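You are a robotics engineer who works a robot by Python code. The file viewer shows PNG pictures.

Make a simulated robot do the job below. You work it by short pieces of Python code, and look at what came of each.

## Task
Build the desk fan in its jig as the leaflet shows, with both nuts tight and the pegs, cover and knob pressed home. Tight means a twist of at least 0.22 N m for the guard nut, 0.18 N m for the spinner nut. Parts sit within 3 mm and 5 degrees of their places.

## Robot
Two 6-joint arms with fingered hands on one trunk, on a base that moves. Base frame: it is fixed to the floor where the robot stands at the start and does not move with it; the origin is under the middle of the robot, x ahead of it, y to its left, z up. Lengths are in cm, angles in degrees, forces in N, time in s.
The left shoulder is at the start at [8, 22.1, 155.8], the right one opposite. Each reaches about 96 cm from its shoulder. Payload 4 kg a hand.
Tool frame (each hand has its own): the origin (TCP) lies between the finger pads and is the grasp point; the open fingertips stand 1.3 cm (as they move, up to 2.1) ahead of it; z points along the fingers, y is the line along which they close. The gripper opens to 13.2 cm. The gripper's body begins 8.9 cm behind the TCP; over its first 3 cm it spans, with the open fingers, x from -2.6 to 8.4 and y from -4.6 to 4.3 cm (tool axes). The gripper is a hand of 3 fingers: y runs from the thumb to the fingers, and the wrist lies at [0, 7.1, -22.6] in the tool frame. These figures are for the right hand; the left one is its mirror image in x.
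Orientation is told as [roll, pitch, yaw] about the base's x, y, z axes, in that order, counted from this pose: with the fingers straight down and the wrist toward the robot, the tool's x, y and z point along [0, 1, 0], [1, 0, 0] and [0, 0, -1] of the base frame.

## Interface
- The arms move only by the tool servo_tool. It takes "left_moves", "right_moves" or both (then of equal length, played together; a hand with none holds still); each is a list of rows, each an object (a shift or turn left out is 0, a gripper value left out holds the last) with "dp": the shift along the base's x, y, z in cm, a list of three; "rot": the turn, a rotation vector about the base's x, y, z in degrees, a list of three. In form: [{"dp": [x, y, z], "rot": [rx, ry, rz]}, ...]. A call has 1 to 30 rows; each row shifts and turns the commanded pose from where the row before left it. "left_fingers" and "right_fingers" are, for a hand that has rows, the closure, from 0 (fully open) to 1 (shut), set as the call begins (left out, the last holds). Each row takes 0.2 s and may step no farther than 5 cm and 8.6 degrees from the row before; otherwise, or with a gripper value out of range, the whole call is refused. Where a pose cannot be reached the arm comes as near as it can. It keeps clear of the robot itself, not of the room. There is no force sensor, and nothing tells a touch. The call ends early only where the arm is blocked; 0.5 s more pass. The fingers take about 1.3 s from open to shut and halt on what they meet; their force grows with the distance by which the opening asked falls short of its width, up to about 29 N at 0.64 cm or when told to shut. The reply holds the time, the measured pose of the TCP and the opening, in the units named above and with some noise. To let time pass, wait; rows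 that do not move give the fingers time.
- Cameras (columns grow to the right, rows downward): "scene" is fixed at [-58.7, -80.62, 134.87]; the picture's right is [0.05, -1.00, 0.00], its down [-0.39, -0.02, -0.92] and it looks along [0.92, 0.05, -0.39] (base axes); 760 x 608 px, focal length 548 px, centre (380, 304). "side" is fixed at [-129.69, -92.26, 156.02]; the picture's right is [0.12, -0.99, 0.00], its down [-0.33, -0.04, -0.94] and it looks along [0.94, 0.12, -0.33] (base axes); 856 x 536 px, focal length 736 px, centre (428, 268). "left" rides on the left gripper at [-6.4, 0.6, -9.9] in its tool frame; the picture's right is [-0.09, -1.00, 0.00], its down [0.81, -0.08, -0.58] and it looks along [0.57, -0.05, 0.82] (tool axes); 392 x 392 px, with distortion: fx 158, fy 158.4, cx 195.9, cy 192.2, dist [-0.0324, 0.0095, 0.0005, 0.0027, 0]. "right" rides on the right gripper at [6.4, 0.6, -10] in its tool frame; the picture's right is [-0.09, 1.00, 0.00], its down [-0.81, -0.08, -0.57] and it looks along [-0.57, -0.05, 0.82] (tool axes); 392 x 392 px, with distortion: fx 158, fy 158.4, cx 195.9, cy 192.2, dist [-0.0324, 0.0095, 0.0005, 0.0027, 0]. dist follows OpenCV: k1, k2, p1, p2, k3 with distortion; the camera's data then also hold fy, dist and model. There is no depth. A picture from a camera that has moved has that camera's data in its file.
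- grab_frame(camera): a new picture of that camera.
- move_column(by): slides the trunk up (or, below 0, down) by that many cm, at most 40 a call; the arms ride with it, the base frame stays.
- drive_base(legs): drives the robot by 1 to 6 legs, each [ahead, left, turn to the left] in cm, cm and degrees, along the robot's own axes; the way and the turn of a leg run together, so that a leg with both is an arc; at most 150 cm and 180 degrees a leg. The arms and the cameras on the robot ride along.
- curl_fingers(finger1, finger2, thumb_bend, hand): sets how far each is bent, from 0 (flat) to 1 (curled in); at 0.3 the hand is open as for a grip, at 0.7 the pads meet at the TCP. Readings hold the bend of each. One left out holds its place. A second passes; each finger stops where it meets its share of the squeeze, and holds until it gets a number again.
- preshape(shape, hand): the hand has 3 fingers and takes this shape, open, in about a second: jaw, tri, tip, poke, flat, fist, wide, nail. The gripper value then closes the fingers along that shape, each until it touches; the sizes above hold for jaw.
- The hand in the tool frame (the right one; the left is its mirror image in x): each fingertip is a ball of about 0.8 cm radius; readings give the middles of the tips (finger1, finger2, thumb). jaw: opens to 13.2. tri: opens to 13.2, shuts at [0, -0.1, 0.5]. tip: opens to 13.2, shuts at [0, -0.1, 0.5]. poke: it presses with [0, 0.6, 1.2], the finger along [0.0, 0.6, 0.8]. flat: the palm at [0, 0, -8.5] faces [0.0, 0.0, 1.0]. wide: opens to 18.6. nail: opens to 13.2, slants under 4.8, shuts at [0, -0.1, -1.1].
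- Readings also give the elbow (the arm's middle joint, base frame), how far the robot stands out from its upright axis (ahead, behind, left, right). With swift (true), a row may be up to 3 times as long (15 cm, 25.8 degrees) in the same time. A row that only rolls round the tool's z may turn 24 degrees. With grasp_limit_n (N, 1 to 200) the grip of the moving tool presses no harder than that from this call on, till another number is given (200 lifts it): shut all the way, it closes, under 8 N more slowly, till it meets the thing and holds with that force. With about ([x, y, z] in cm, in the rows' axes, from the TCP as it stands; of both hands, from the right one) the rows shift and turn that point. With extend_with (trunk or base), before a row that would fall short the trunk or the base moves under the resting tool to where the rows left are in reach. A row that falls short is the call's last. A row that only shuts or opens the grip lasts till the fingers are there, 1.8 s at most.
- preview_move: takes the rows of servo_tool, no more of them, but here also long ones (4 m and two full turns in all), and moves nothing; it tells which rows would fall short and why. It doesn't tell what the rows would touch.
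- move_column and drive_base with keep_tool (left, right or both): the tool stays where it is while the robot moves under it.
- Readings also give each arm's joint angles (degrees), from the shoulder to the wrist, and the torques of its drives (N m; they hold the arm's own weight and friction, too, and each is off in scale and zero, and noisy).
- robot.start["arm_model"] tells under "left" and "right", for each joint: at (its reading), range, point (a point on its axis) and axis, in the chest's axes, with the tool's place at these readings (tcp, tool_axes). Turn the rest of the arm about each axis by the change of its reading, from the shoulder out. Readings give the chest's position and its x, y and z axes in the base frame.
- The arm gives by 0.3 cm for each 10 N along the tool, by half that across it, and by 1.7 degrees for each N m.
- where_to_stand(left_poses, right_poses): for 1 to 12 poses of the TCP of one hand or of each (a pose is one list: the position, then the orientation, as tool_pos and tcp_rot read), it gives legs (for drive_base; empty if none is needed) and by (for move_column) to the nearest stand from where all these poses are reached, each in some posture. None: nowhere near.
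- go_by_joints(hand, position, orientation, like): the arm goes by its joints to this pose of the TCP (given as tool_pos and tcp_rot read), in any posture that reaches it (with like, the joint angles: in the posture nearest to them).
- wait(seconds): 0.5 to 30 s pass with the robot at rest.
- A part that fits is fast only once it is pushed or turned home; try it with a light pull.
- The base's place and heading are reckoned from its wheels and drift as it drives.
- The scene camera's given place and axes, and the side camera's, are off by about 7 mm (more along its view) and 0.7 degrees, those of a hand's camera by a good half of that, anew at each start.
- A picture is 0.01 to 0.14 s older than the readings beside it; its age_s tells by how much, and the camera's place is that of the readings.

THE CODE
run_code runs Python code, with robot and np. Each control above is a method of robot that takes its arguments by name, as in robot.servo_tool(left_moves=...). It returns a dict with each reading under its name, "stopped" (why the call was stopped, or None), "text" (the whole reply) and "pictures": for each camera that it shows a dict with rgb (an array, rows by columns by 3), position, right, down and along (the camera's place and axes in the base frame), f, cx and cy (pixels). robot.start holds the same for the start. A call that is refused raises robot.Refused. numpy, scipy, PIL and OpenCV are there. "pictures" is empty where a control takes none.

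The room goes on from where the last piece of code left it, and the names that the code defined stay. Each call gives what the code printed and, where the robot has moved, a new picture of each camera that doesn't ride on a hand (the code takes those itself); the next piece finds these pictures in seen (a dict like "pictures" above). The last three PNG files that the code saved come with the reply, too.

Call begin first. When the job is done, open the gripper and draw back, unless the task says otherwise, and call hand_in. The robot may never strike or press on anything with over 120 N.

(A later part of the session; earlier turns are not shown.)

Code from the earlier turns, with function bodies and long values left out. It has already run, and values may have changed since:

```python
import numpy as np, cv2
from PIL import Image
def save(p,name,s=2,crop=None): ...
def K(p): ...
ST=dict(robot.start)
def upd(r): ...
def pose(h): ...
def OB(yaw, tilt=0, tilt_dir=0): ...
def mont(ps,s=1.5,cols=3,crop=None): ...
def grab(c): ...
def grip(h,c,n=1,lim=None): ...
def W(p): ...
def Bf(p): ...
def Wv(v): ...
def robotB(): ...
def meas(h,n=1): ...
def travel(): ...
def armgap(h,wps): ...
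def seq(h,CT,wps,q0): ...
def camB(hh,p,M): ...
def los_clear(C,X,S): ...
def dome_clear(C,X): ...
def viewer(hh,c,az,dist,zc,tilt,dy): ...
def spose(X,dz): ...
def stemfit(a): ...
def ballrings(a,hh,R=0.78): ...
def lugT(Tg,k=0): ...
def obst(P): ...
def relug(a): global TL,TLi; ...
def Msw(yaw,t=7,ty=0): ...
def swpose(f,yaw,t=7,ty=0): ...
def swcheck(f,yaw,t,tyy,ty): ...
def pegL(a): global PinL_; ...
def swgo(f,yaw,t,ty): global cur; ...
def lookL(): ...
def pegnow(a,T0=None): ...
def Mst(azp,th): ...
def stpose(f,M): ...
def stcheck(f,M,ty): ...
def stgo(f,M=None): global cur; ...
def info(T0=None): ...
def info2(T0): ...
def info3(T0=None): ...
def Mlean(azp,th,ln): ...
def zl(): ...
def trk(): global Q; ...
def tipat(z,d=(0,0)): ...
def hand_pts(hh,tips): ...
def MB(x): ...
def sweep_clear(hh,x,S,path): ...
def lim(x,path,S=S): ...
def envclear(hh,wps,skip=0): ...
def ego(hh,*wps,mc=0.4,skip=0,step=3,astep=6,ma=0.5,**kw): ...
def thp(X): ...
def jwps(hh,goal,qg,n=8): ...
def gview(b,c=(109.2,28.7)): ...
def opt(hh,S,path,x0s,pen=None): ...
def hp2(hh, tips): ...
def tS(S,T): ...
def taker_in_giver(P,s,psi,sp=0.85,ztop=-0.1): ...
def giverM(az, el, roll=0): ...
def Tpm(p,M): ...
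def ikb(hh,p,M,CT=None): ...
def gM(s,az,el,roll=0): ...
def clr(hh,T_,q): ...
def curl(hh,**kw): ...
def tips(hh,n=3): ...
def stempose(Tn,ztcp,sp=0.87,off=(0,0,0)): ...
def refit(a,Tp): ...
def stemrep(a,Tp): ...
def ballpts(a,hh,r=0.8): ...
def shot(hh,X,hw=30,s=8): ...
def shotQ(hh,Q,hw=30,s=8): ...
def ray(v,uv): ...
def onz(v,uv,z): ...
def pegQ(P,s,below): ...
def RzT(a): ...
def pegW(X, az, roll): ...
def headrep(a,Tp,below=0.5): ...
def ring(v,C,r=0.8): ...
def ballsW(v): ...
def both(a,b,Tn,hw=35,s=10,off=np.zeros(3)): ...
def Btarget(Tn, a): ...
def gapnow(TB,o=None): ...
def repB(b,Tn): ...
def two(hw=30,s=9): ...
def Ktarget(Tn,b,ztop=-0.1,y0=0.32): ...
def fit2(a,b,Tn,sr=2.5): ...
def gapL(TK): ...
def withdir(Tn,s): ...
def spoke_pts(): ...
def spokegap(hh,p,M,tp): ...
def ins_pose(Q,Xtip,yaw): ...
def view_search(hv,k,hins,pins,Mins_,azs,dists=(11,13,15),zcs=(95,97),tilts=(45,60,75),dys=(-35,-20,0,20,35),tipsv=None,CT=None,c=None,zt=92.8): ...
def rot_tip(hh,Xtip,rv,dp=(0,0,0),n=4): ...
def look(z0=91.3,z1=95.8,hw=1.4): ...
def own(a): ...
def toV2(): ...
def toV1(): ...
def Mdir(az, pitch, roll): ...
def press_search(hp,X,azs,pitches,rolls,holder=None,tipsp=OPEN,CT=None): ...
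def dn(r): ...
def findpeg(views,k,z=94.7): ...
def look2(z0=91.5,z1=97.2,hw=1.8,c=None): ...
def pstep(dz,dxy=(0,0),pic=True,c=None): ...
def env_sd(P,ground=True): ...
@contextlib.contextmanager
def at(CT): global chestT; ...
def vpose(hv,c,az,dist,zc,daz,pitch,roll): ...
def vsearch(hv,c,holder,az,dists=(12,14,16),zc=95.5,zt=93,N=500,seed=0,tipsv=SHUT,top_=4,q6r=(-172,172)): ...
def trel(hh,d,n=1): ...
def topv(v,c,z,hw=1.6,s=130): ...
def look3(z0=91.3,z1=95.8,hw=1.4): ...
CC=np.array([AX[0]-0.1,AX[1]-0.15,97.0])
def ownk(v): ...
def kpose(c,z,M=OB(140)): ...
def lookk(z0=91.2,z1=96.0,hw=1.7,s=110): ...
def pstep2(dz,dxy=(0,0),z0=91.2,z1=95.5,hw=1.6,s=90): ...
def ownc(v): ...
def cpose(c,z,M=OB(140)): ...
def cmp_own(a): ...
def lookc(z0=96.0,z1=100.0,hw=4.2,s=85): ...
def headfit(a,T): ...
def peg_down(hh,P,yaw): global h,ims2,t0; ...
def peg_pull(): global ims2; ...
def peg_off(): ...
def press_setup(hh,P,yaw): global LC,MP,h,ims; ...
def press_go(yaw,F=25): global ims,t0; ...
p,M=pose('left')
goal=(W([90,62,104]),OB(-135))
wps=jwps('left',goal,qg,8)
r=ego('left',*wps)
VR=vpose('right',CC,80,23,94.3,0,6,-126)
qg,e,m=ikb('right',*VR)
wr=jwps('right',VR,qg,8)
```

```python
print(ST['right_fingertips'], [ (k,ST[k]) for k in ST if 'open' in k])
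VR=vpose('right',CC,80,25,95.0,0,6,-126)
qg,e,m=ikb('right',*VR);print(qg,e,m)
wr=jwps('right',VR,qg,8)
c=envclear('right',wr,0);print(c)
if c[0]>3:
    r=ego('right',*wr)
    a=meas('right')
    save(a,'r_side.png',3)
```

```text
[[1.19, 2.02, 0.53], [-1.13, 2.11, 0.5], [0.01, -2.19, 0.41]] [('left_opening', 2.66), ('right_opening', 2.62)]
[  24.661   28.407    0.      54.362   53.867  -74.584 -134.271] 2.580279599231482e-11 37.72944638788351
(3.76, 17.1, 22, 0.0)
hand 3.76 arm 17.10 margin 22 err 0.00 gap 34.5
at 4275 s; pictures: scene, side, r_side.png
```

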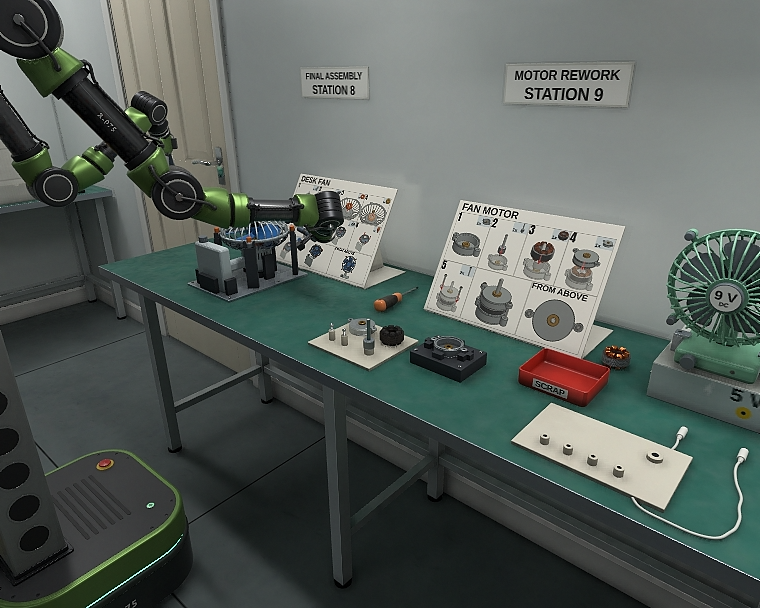

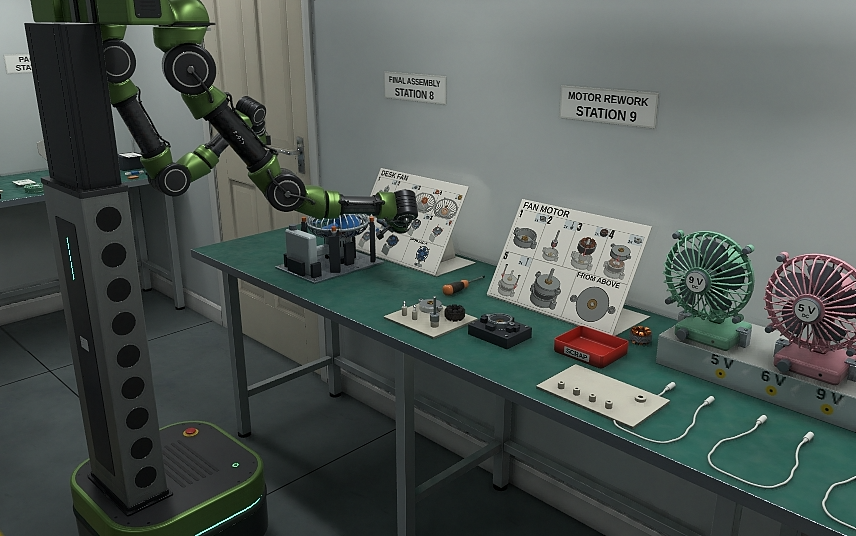

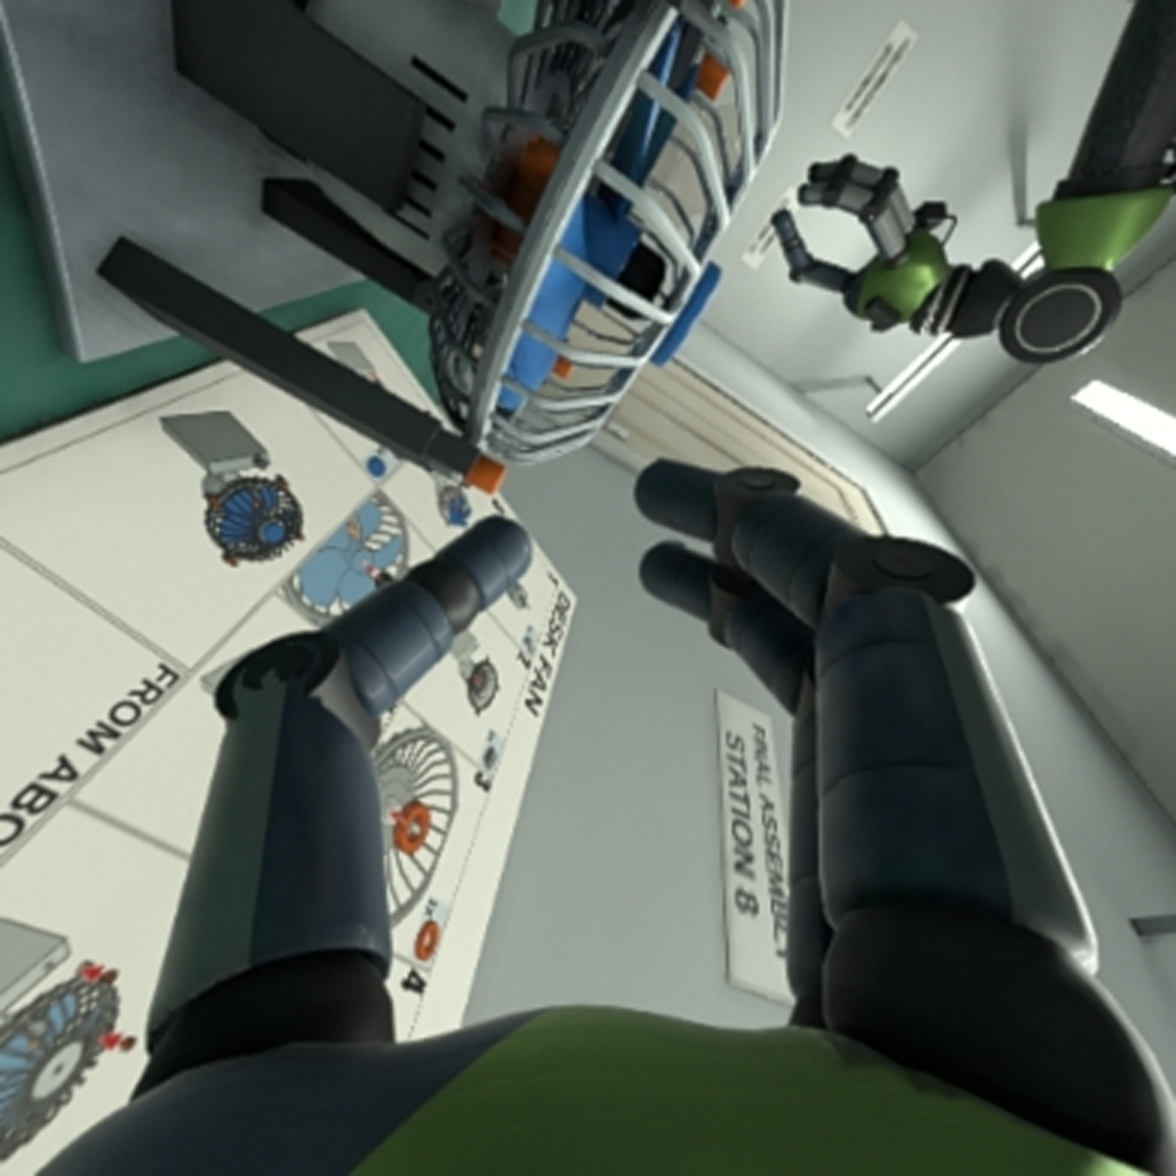

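```python
im=a['rgb']
big=cv2.resize(im,None,fx=4,fy=4,interpolation=cv2.INTER_CUBIC)
# up direction in picture
up=np.array([0,0,1.]);ux,uy=up@np.array(a['right']),up@np.array(a['down'])
ang=np.degrees(np.arctan2(ux,-uy));print(ang)
Mx=cv2.getRotationMatrix2D((195*4,75*4),ang,1.3);Mx[:,2]+=np.array([600-195*4,400-75*4])
Image.fromarray(cv2.warpAffine(big,Mx,(1200,800))).save('r_up.png')
goal=(W([92,6,104]),OB(128))
qg,e,m=ikb('right',*goal)
wb=jwps('right',goal,qg,8)
print(envclear('right',wb,0))
r=ego('right',*wb,mc=2)
```

```text
118.6340274512143
(3.91, 17.25, 20, 0.0)
hand 3.91 arm 17.25 margin 20 err 0.00 gap 34.1
at 4279 s; pictures: scene, side, r_up.png
```

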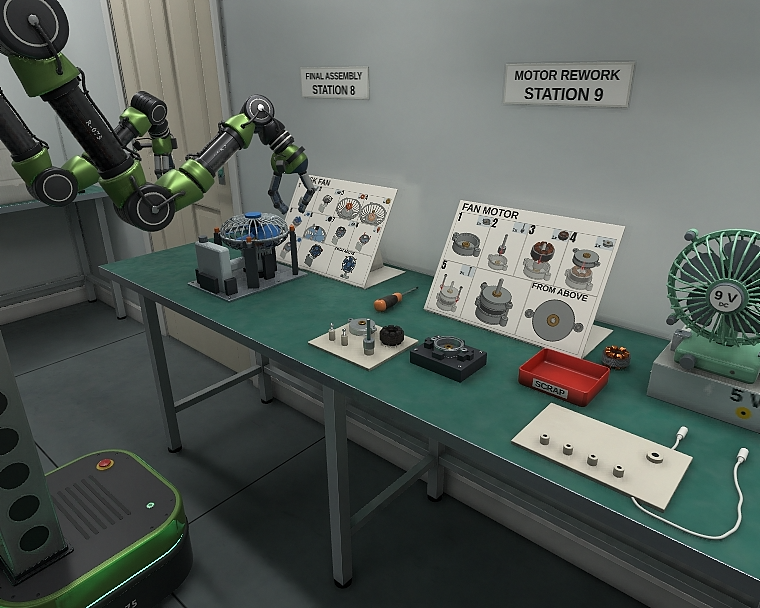

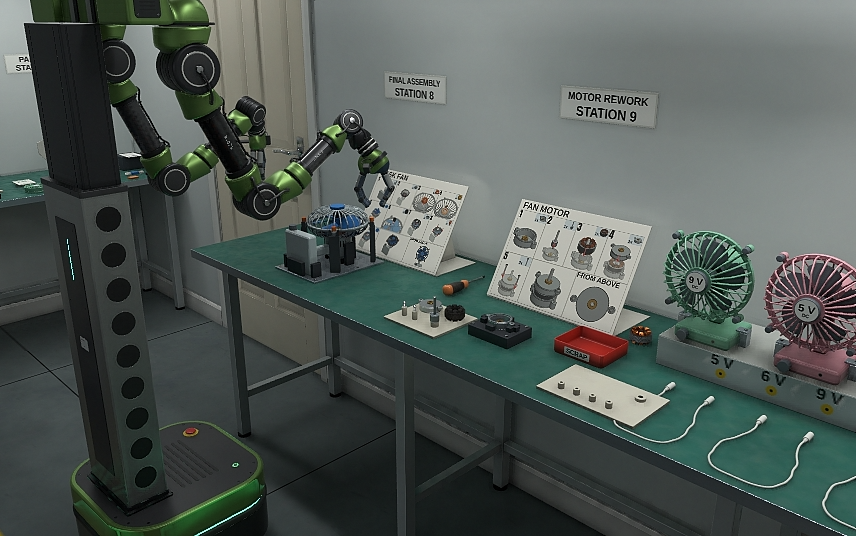

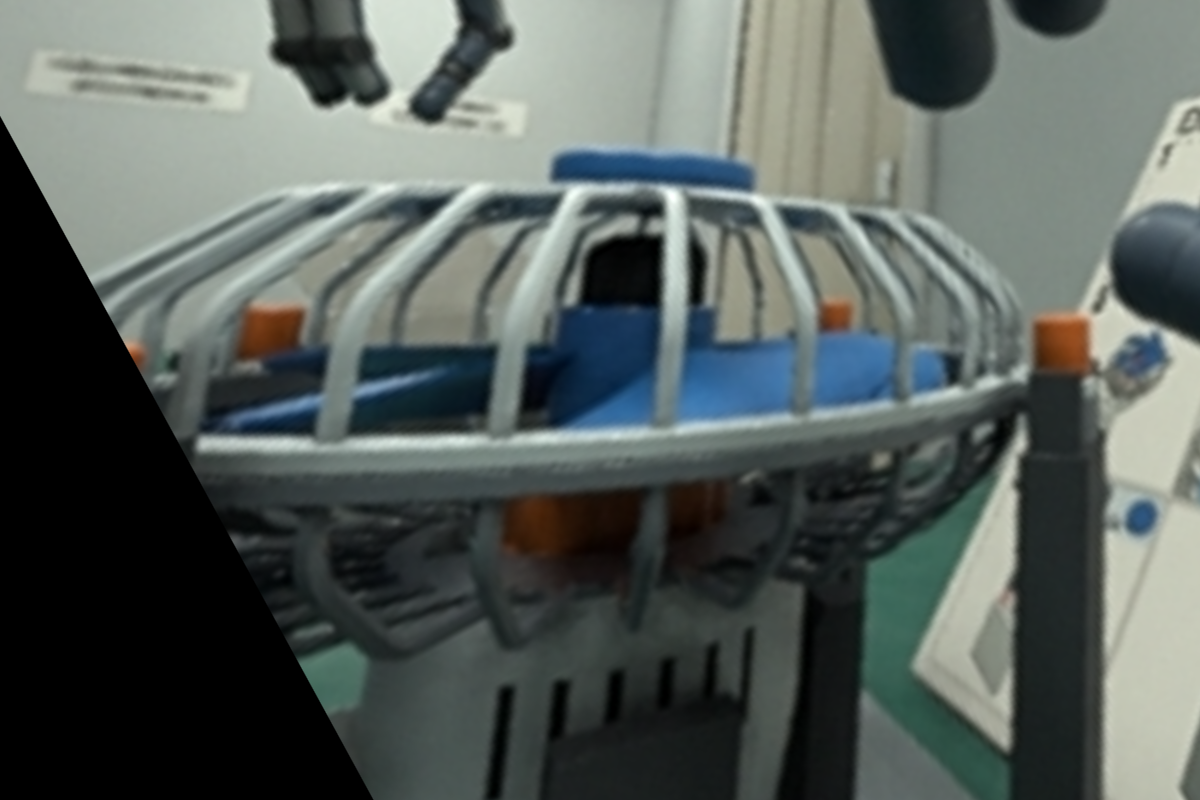

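```python
print(robotB(), ST['chest position'])
travel()
for h in ('left','right'): print(h,Bf(pose(h)[0]))
grip('left',0,n=1);grip('right',0,n=1)
print(ST['left_opening'],ST['right_opening'])
upd(robot.wait(seconds=2))
a=grab('left');b=grab('right')
Image.fromarray(mont([a,b],s=2,cols=2)).save('hands.png')
```

```text
(array([34.196, 37.679]), np.float64(0.42152148056266725)) [53.85, 7.11, 144.07]
left [ 82.341  57.549 102.994]
right [ 82.042  13.596 103.064]
13.13 13.0
at 4287 s; pictures: scene, side, hands.png
```

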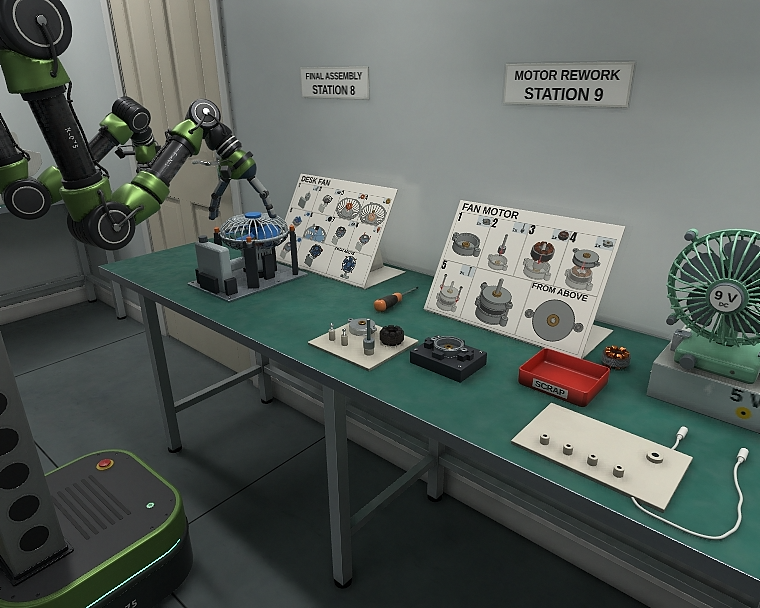

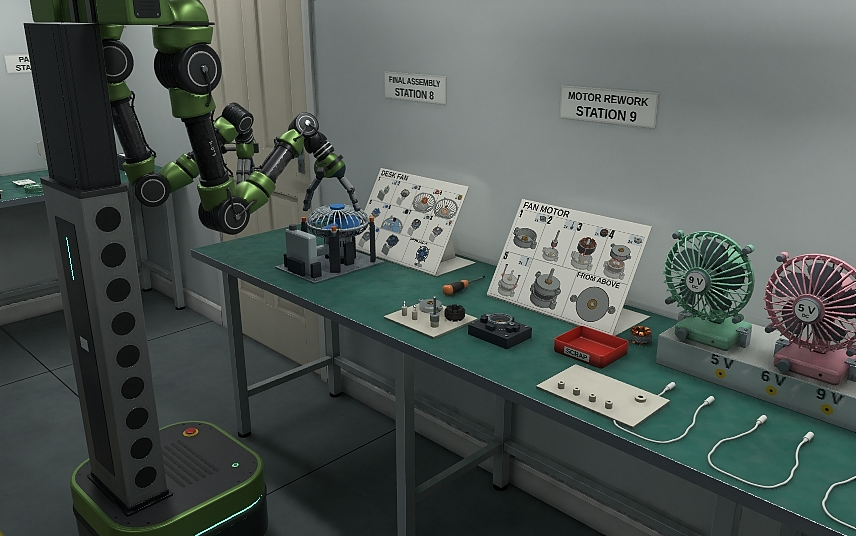

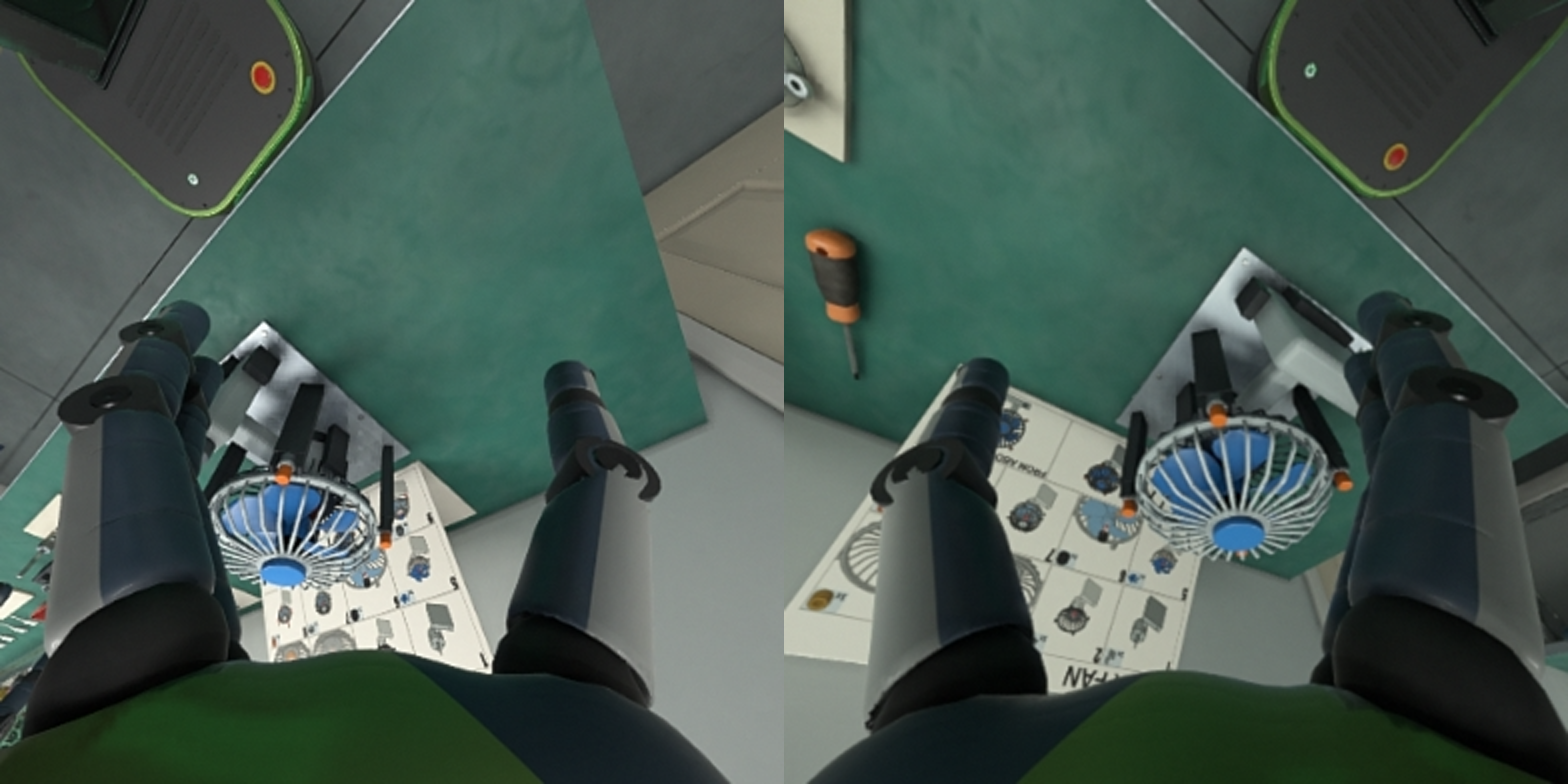

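```python
r=robot.drive_base(legs=[[-20.0,0.0,0.0]]);upd(r);print(r['stopped'],robotB())
s1=grab('scene');s0=robot.start['pictures']['scene']
Image.fromarray(mont([s0,s1],s=1.3,cols=2)).save('cmp.png')
d1=grab('side');d0=robot.start['pictures']['side']
Image.fromarray(mont([s0,s1],s=3.2,cols=2,crop=(150,160,430,330))).save('cmp2.png')
```

```text
None (array([14.064, 37.756]), np.float64(0.2215214805626644))
at 4289 s; pictures: scene, side, cmp.png, cmp2.png
```

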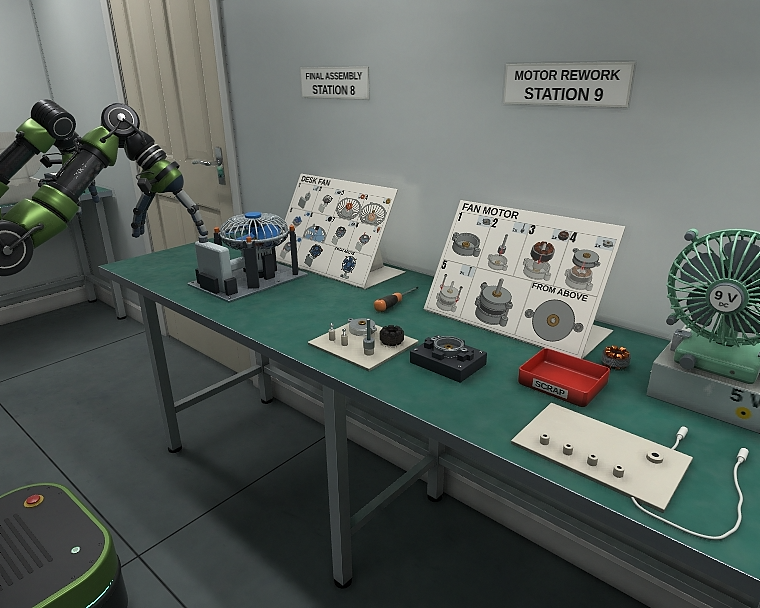

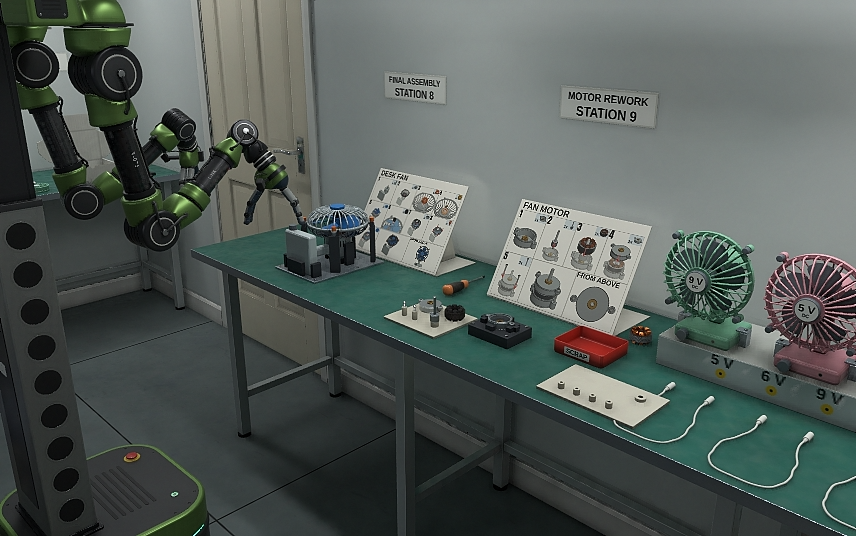

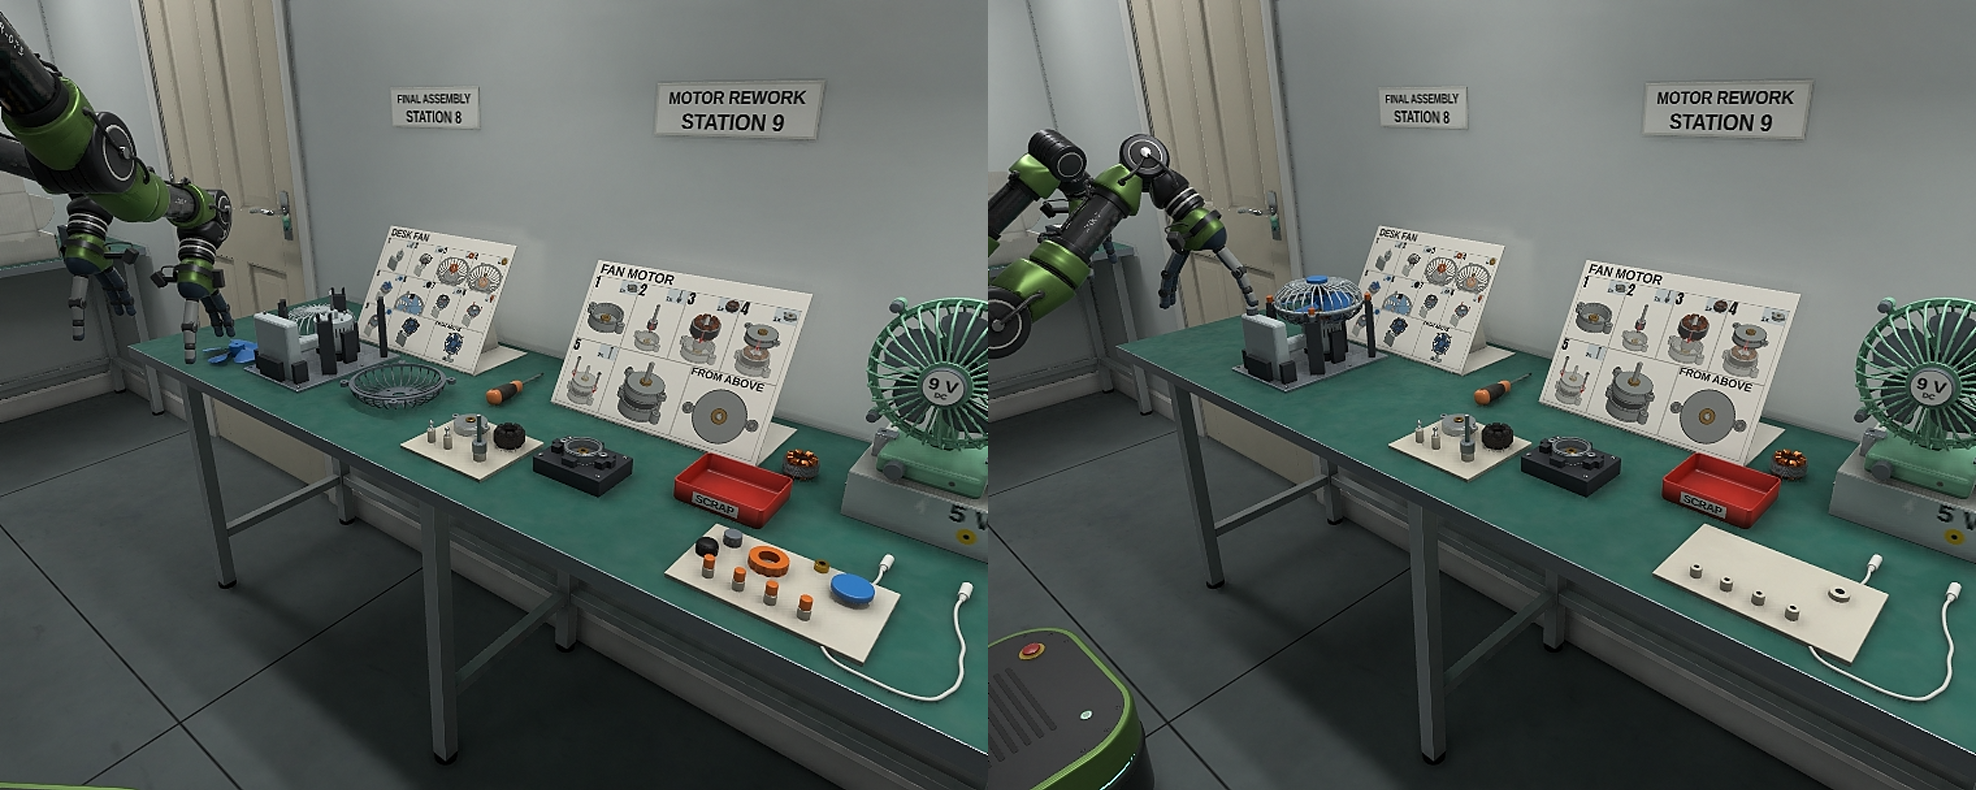

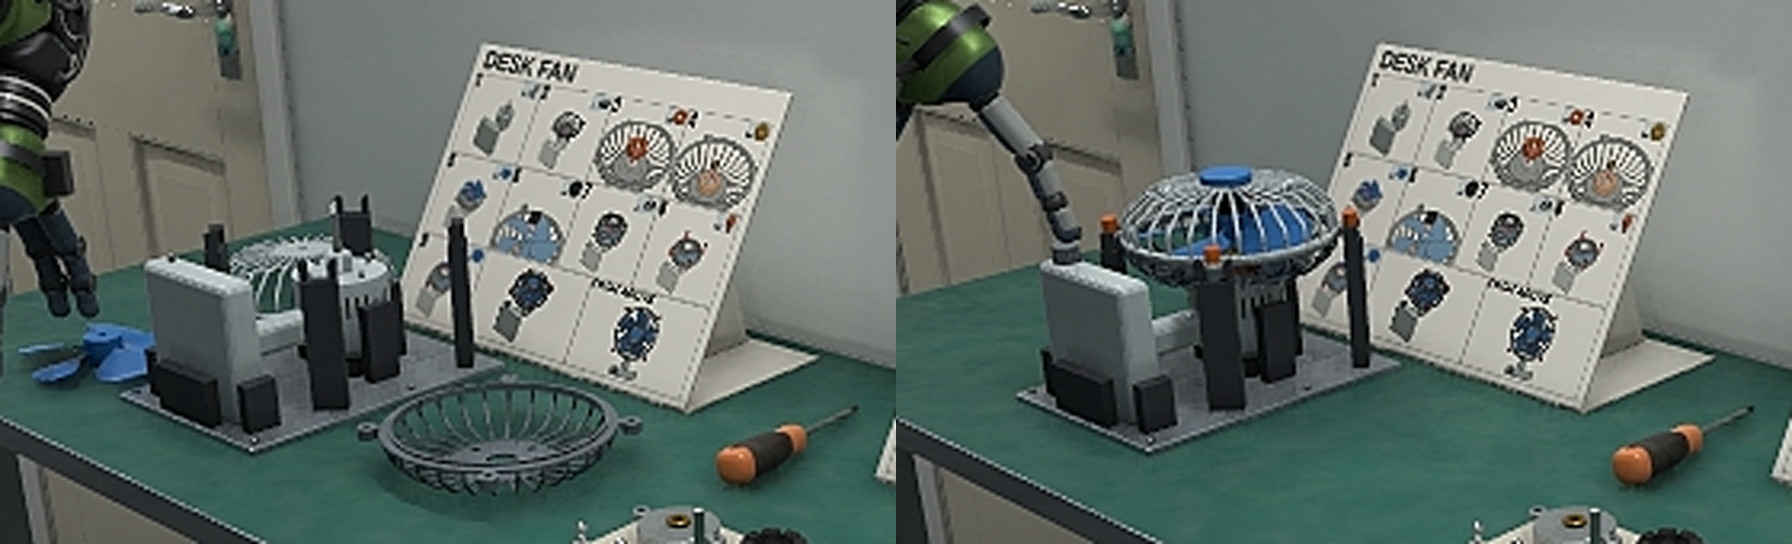

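Request:
hand_in()

```text
Handed in.
```

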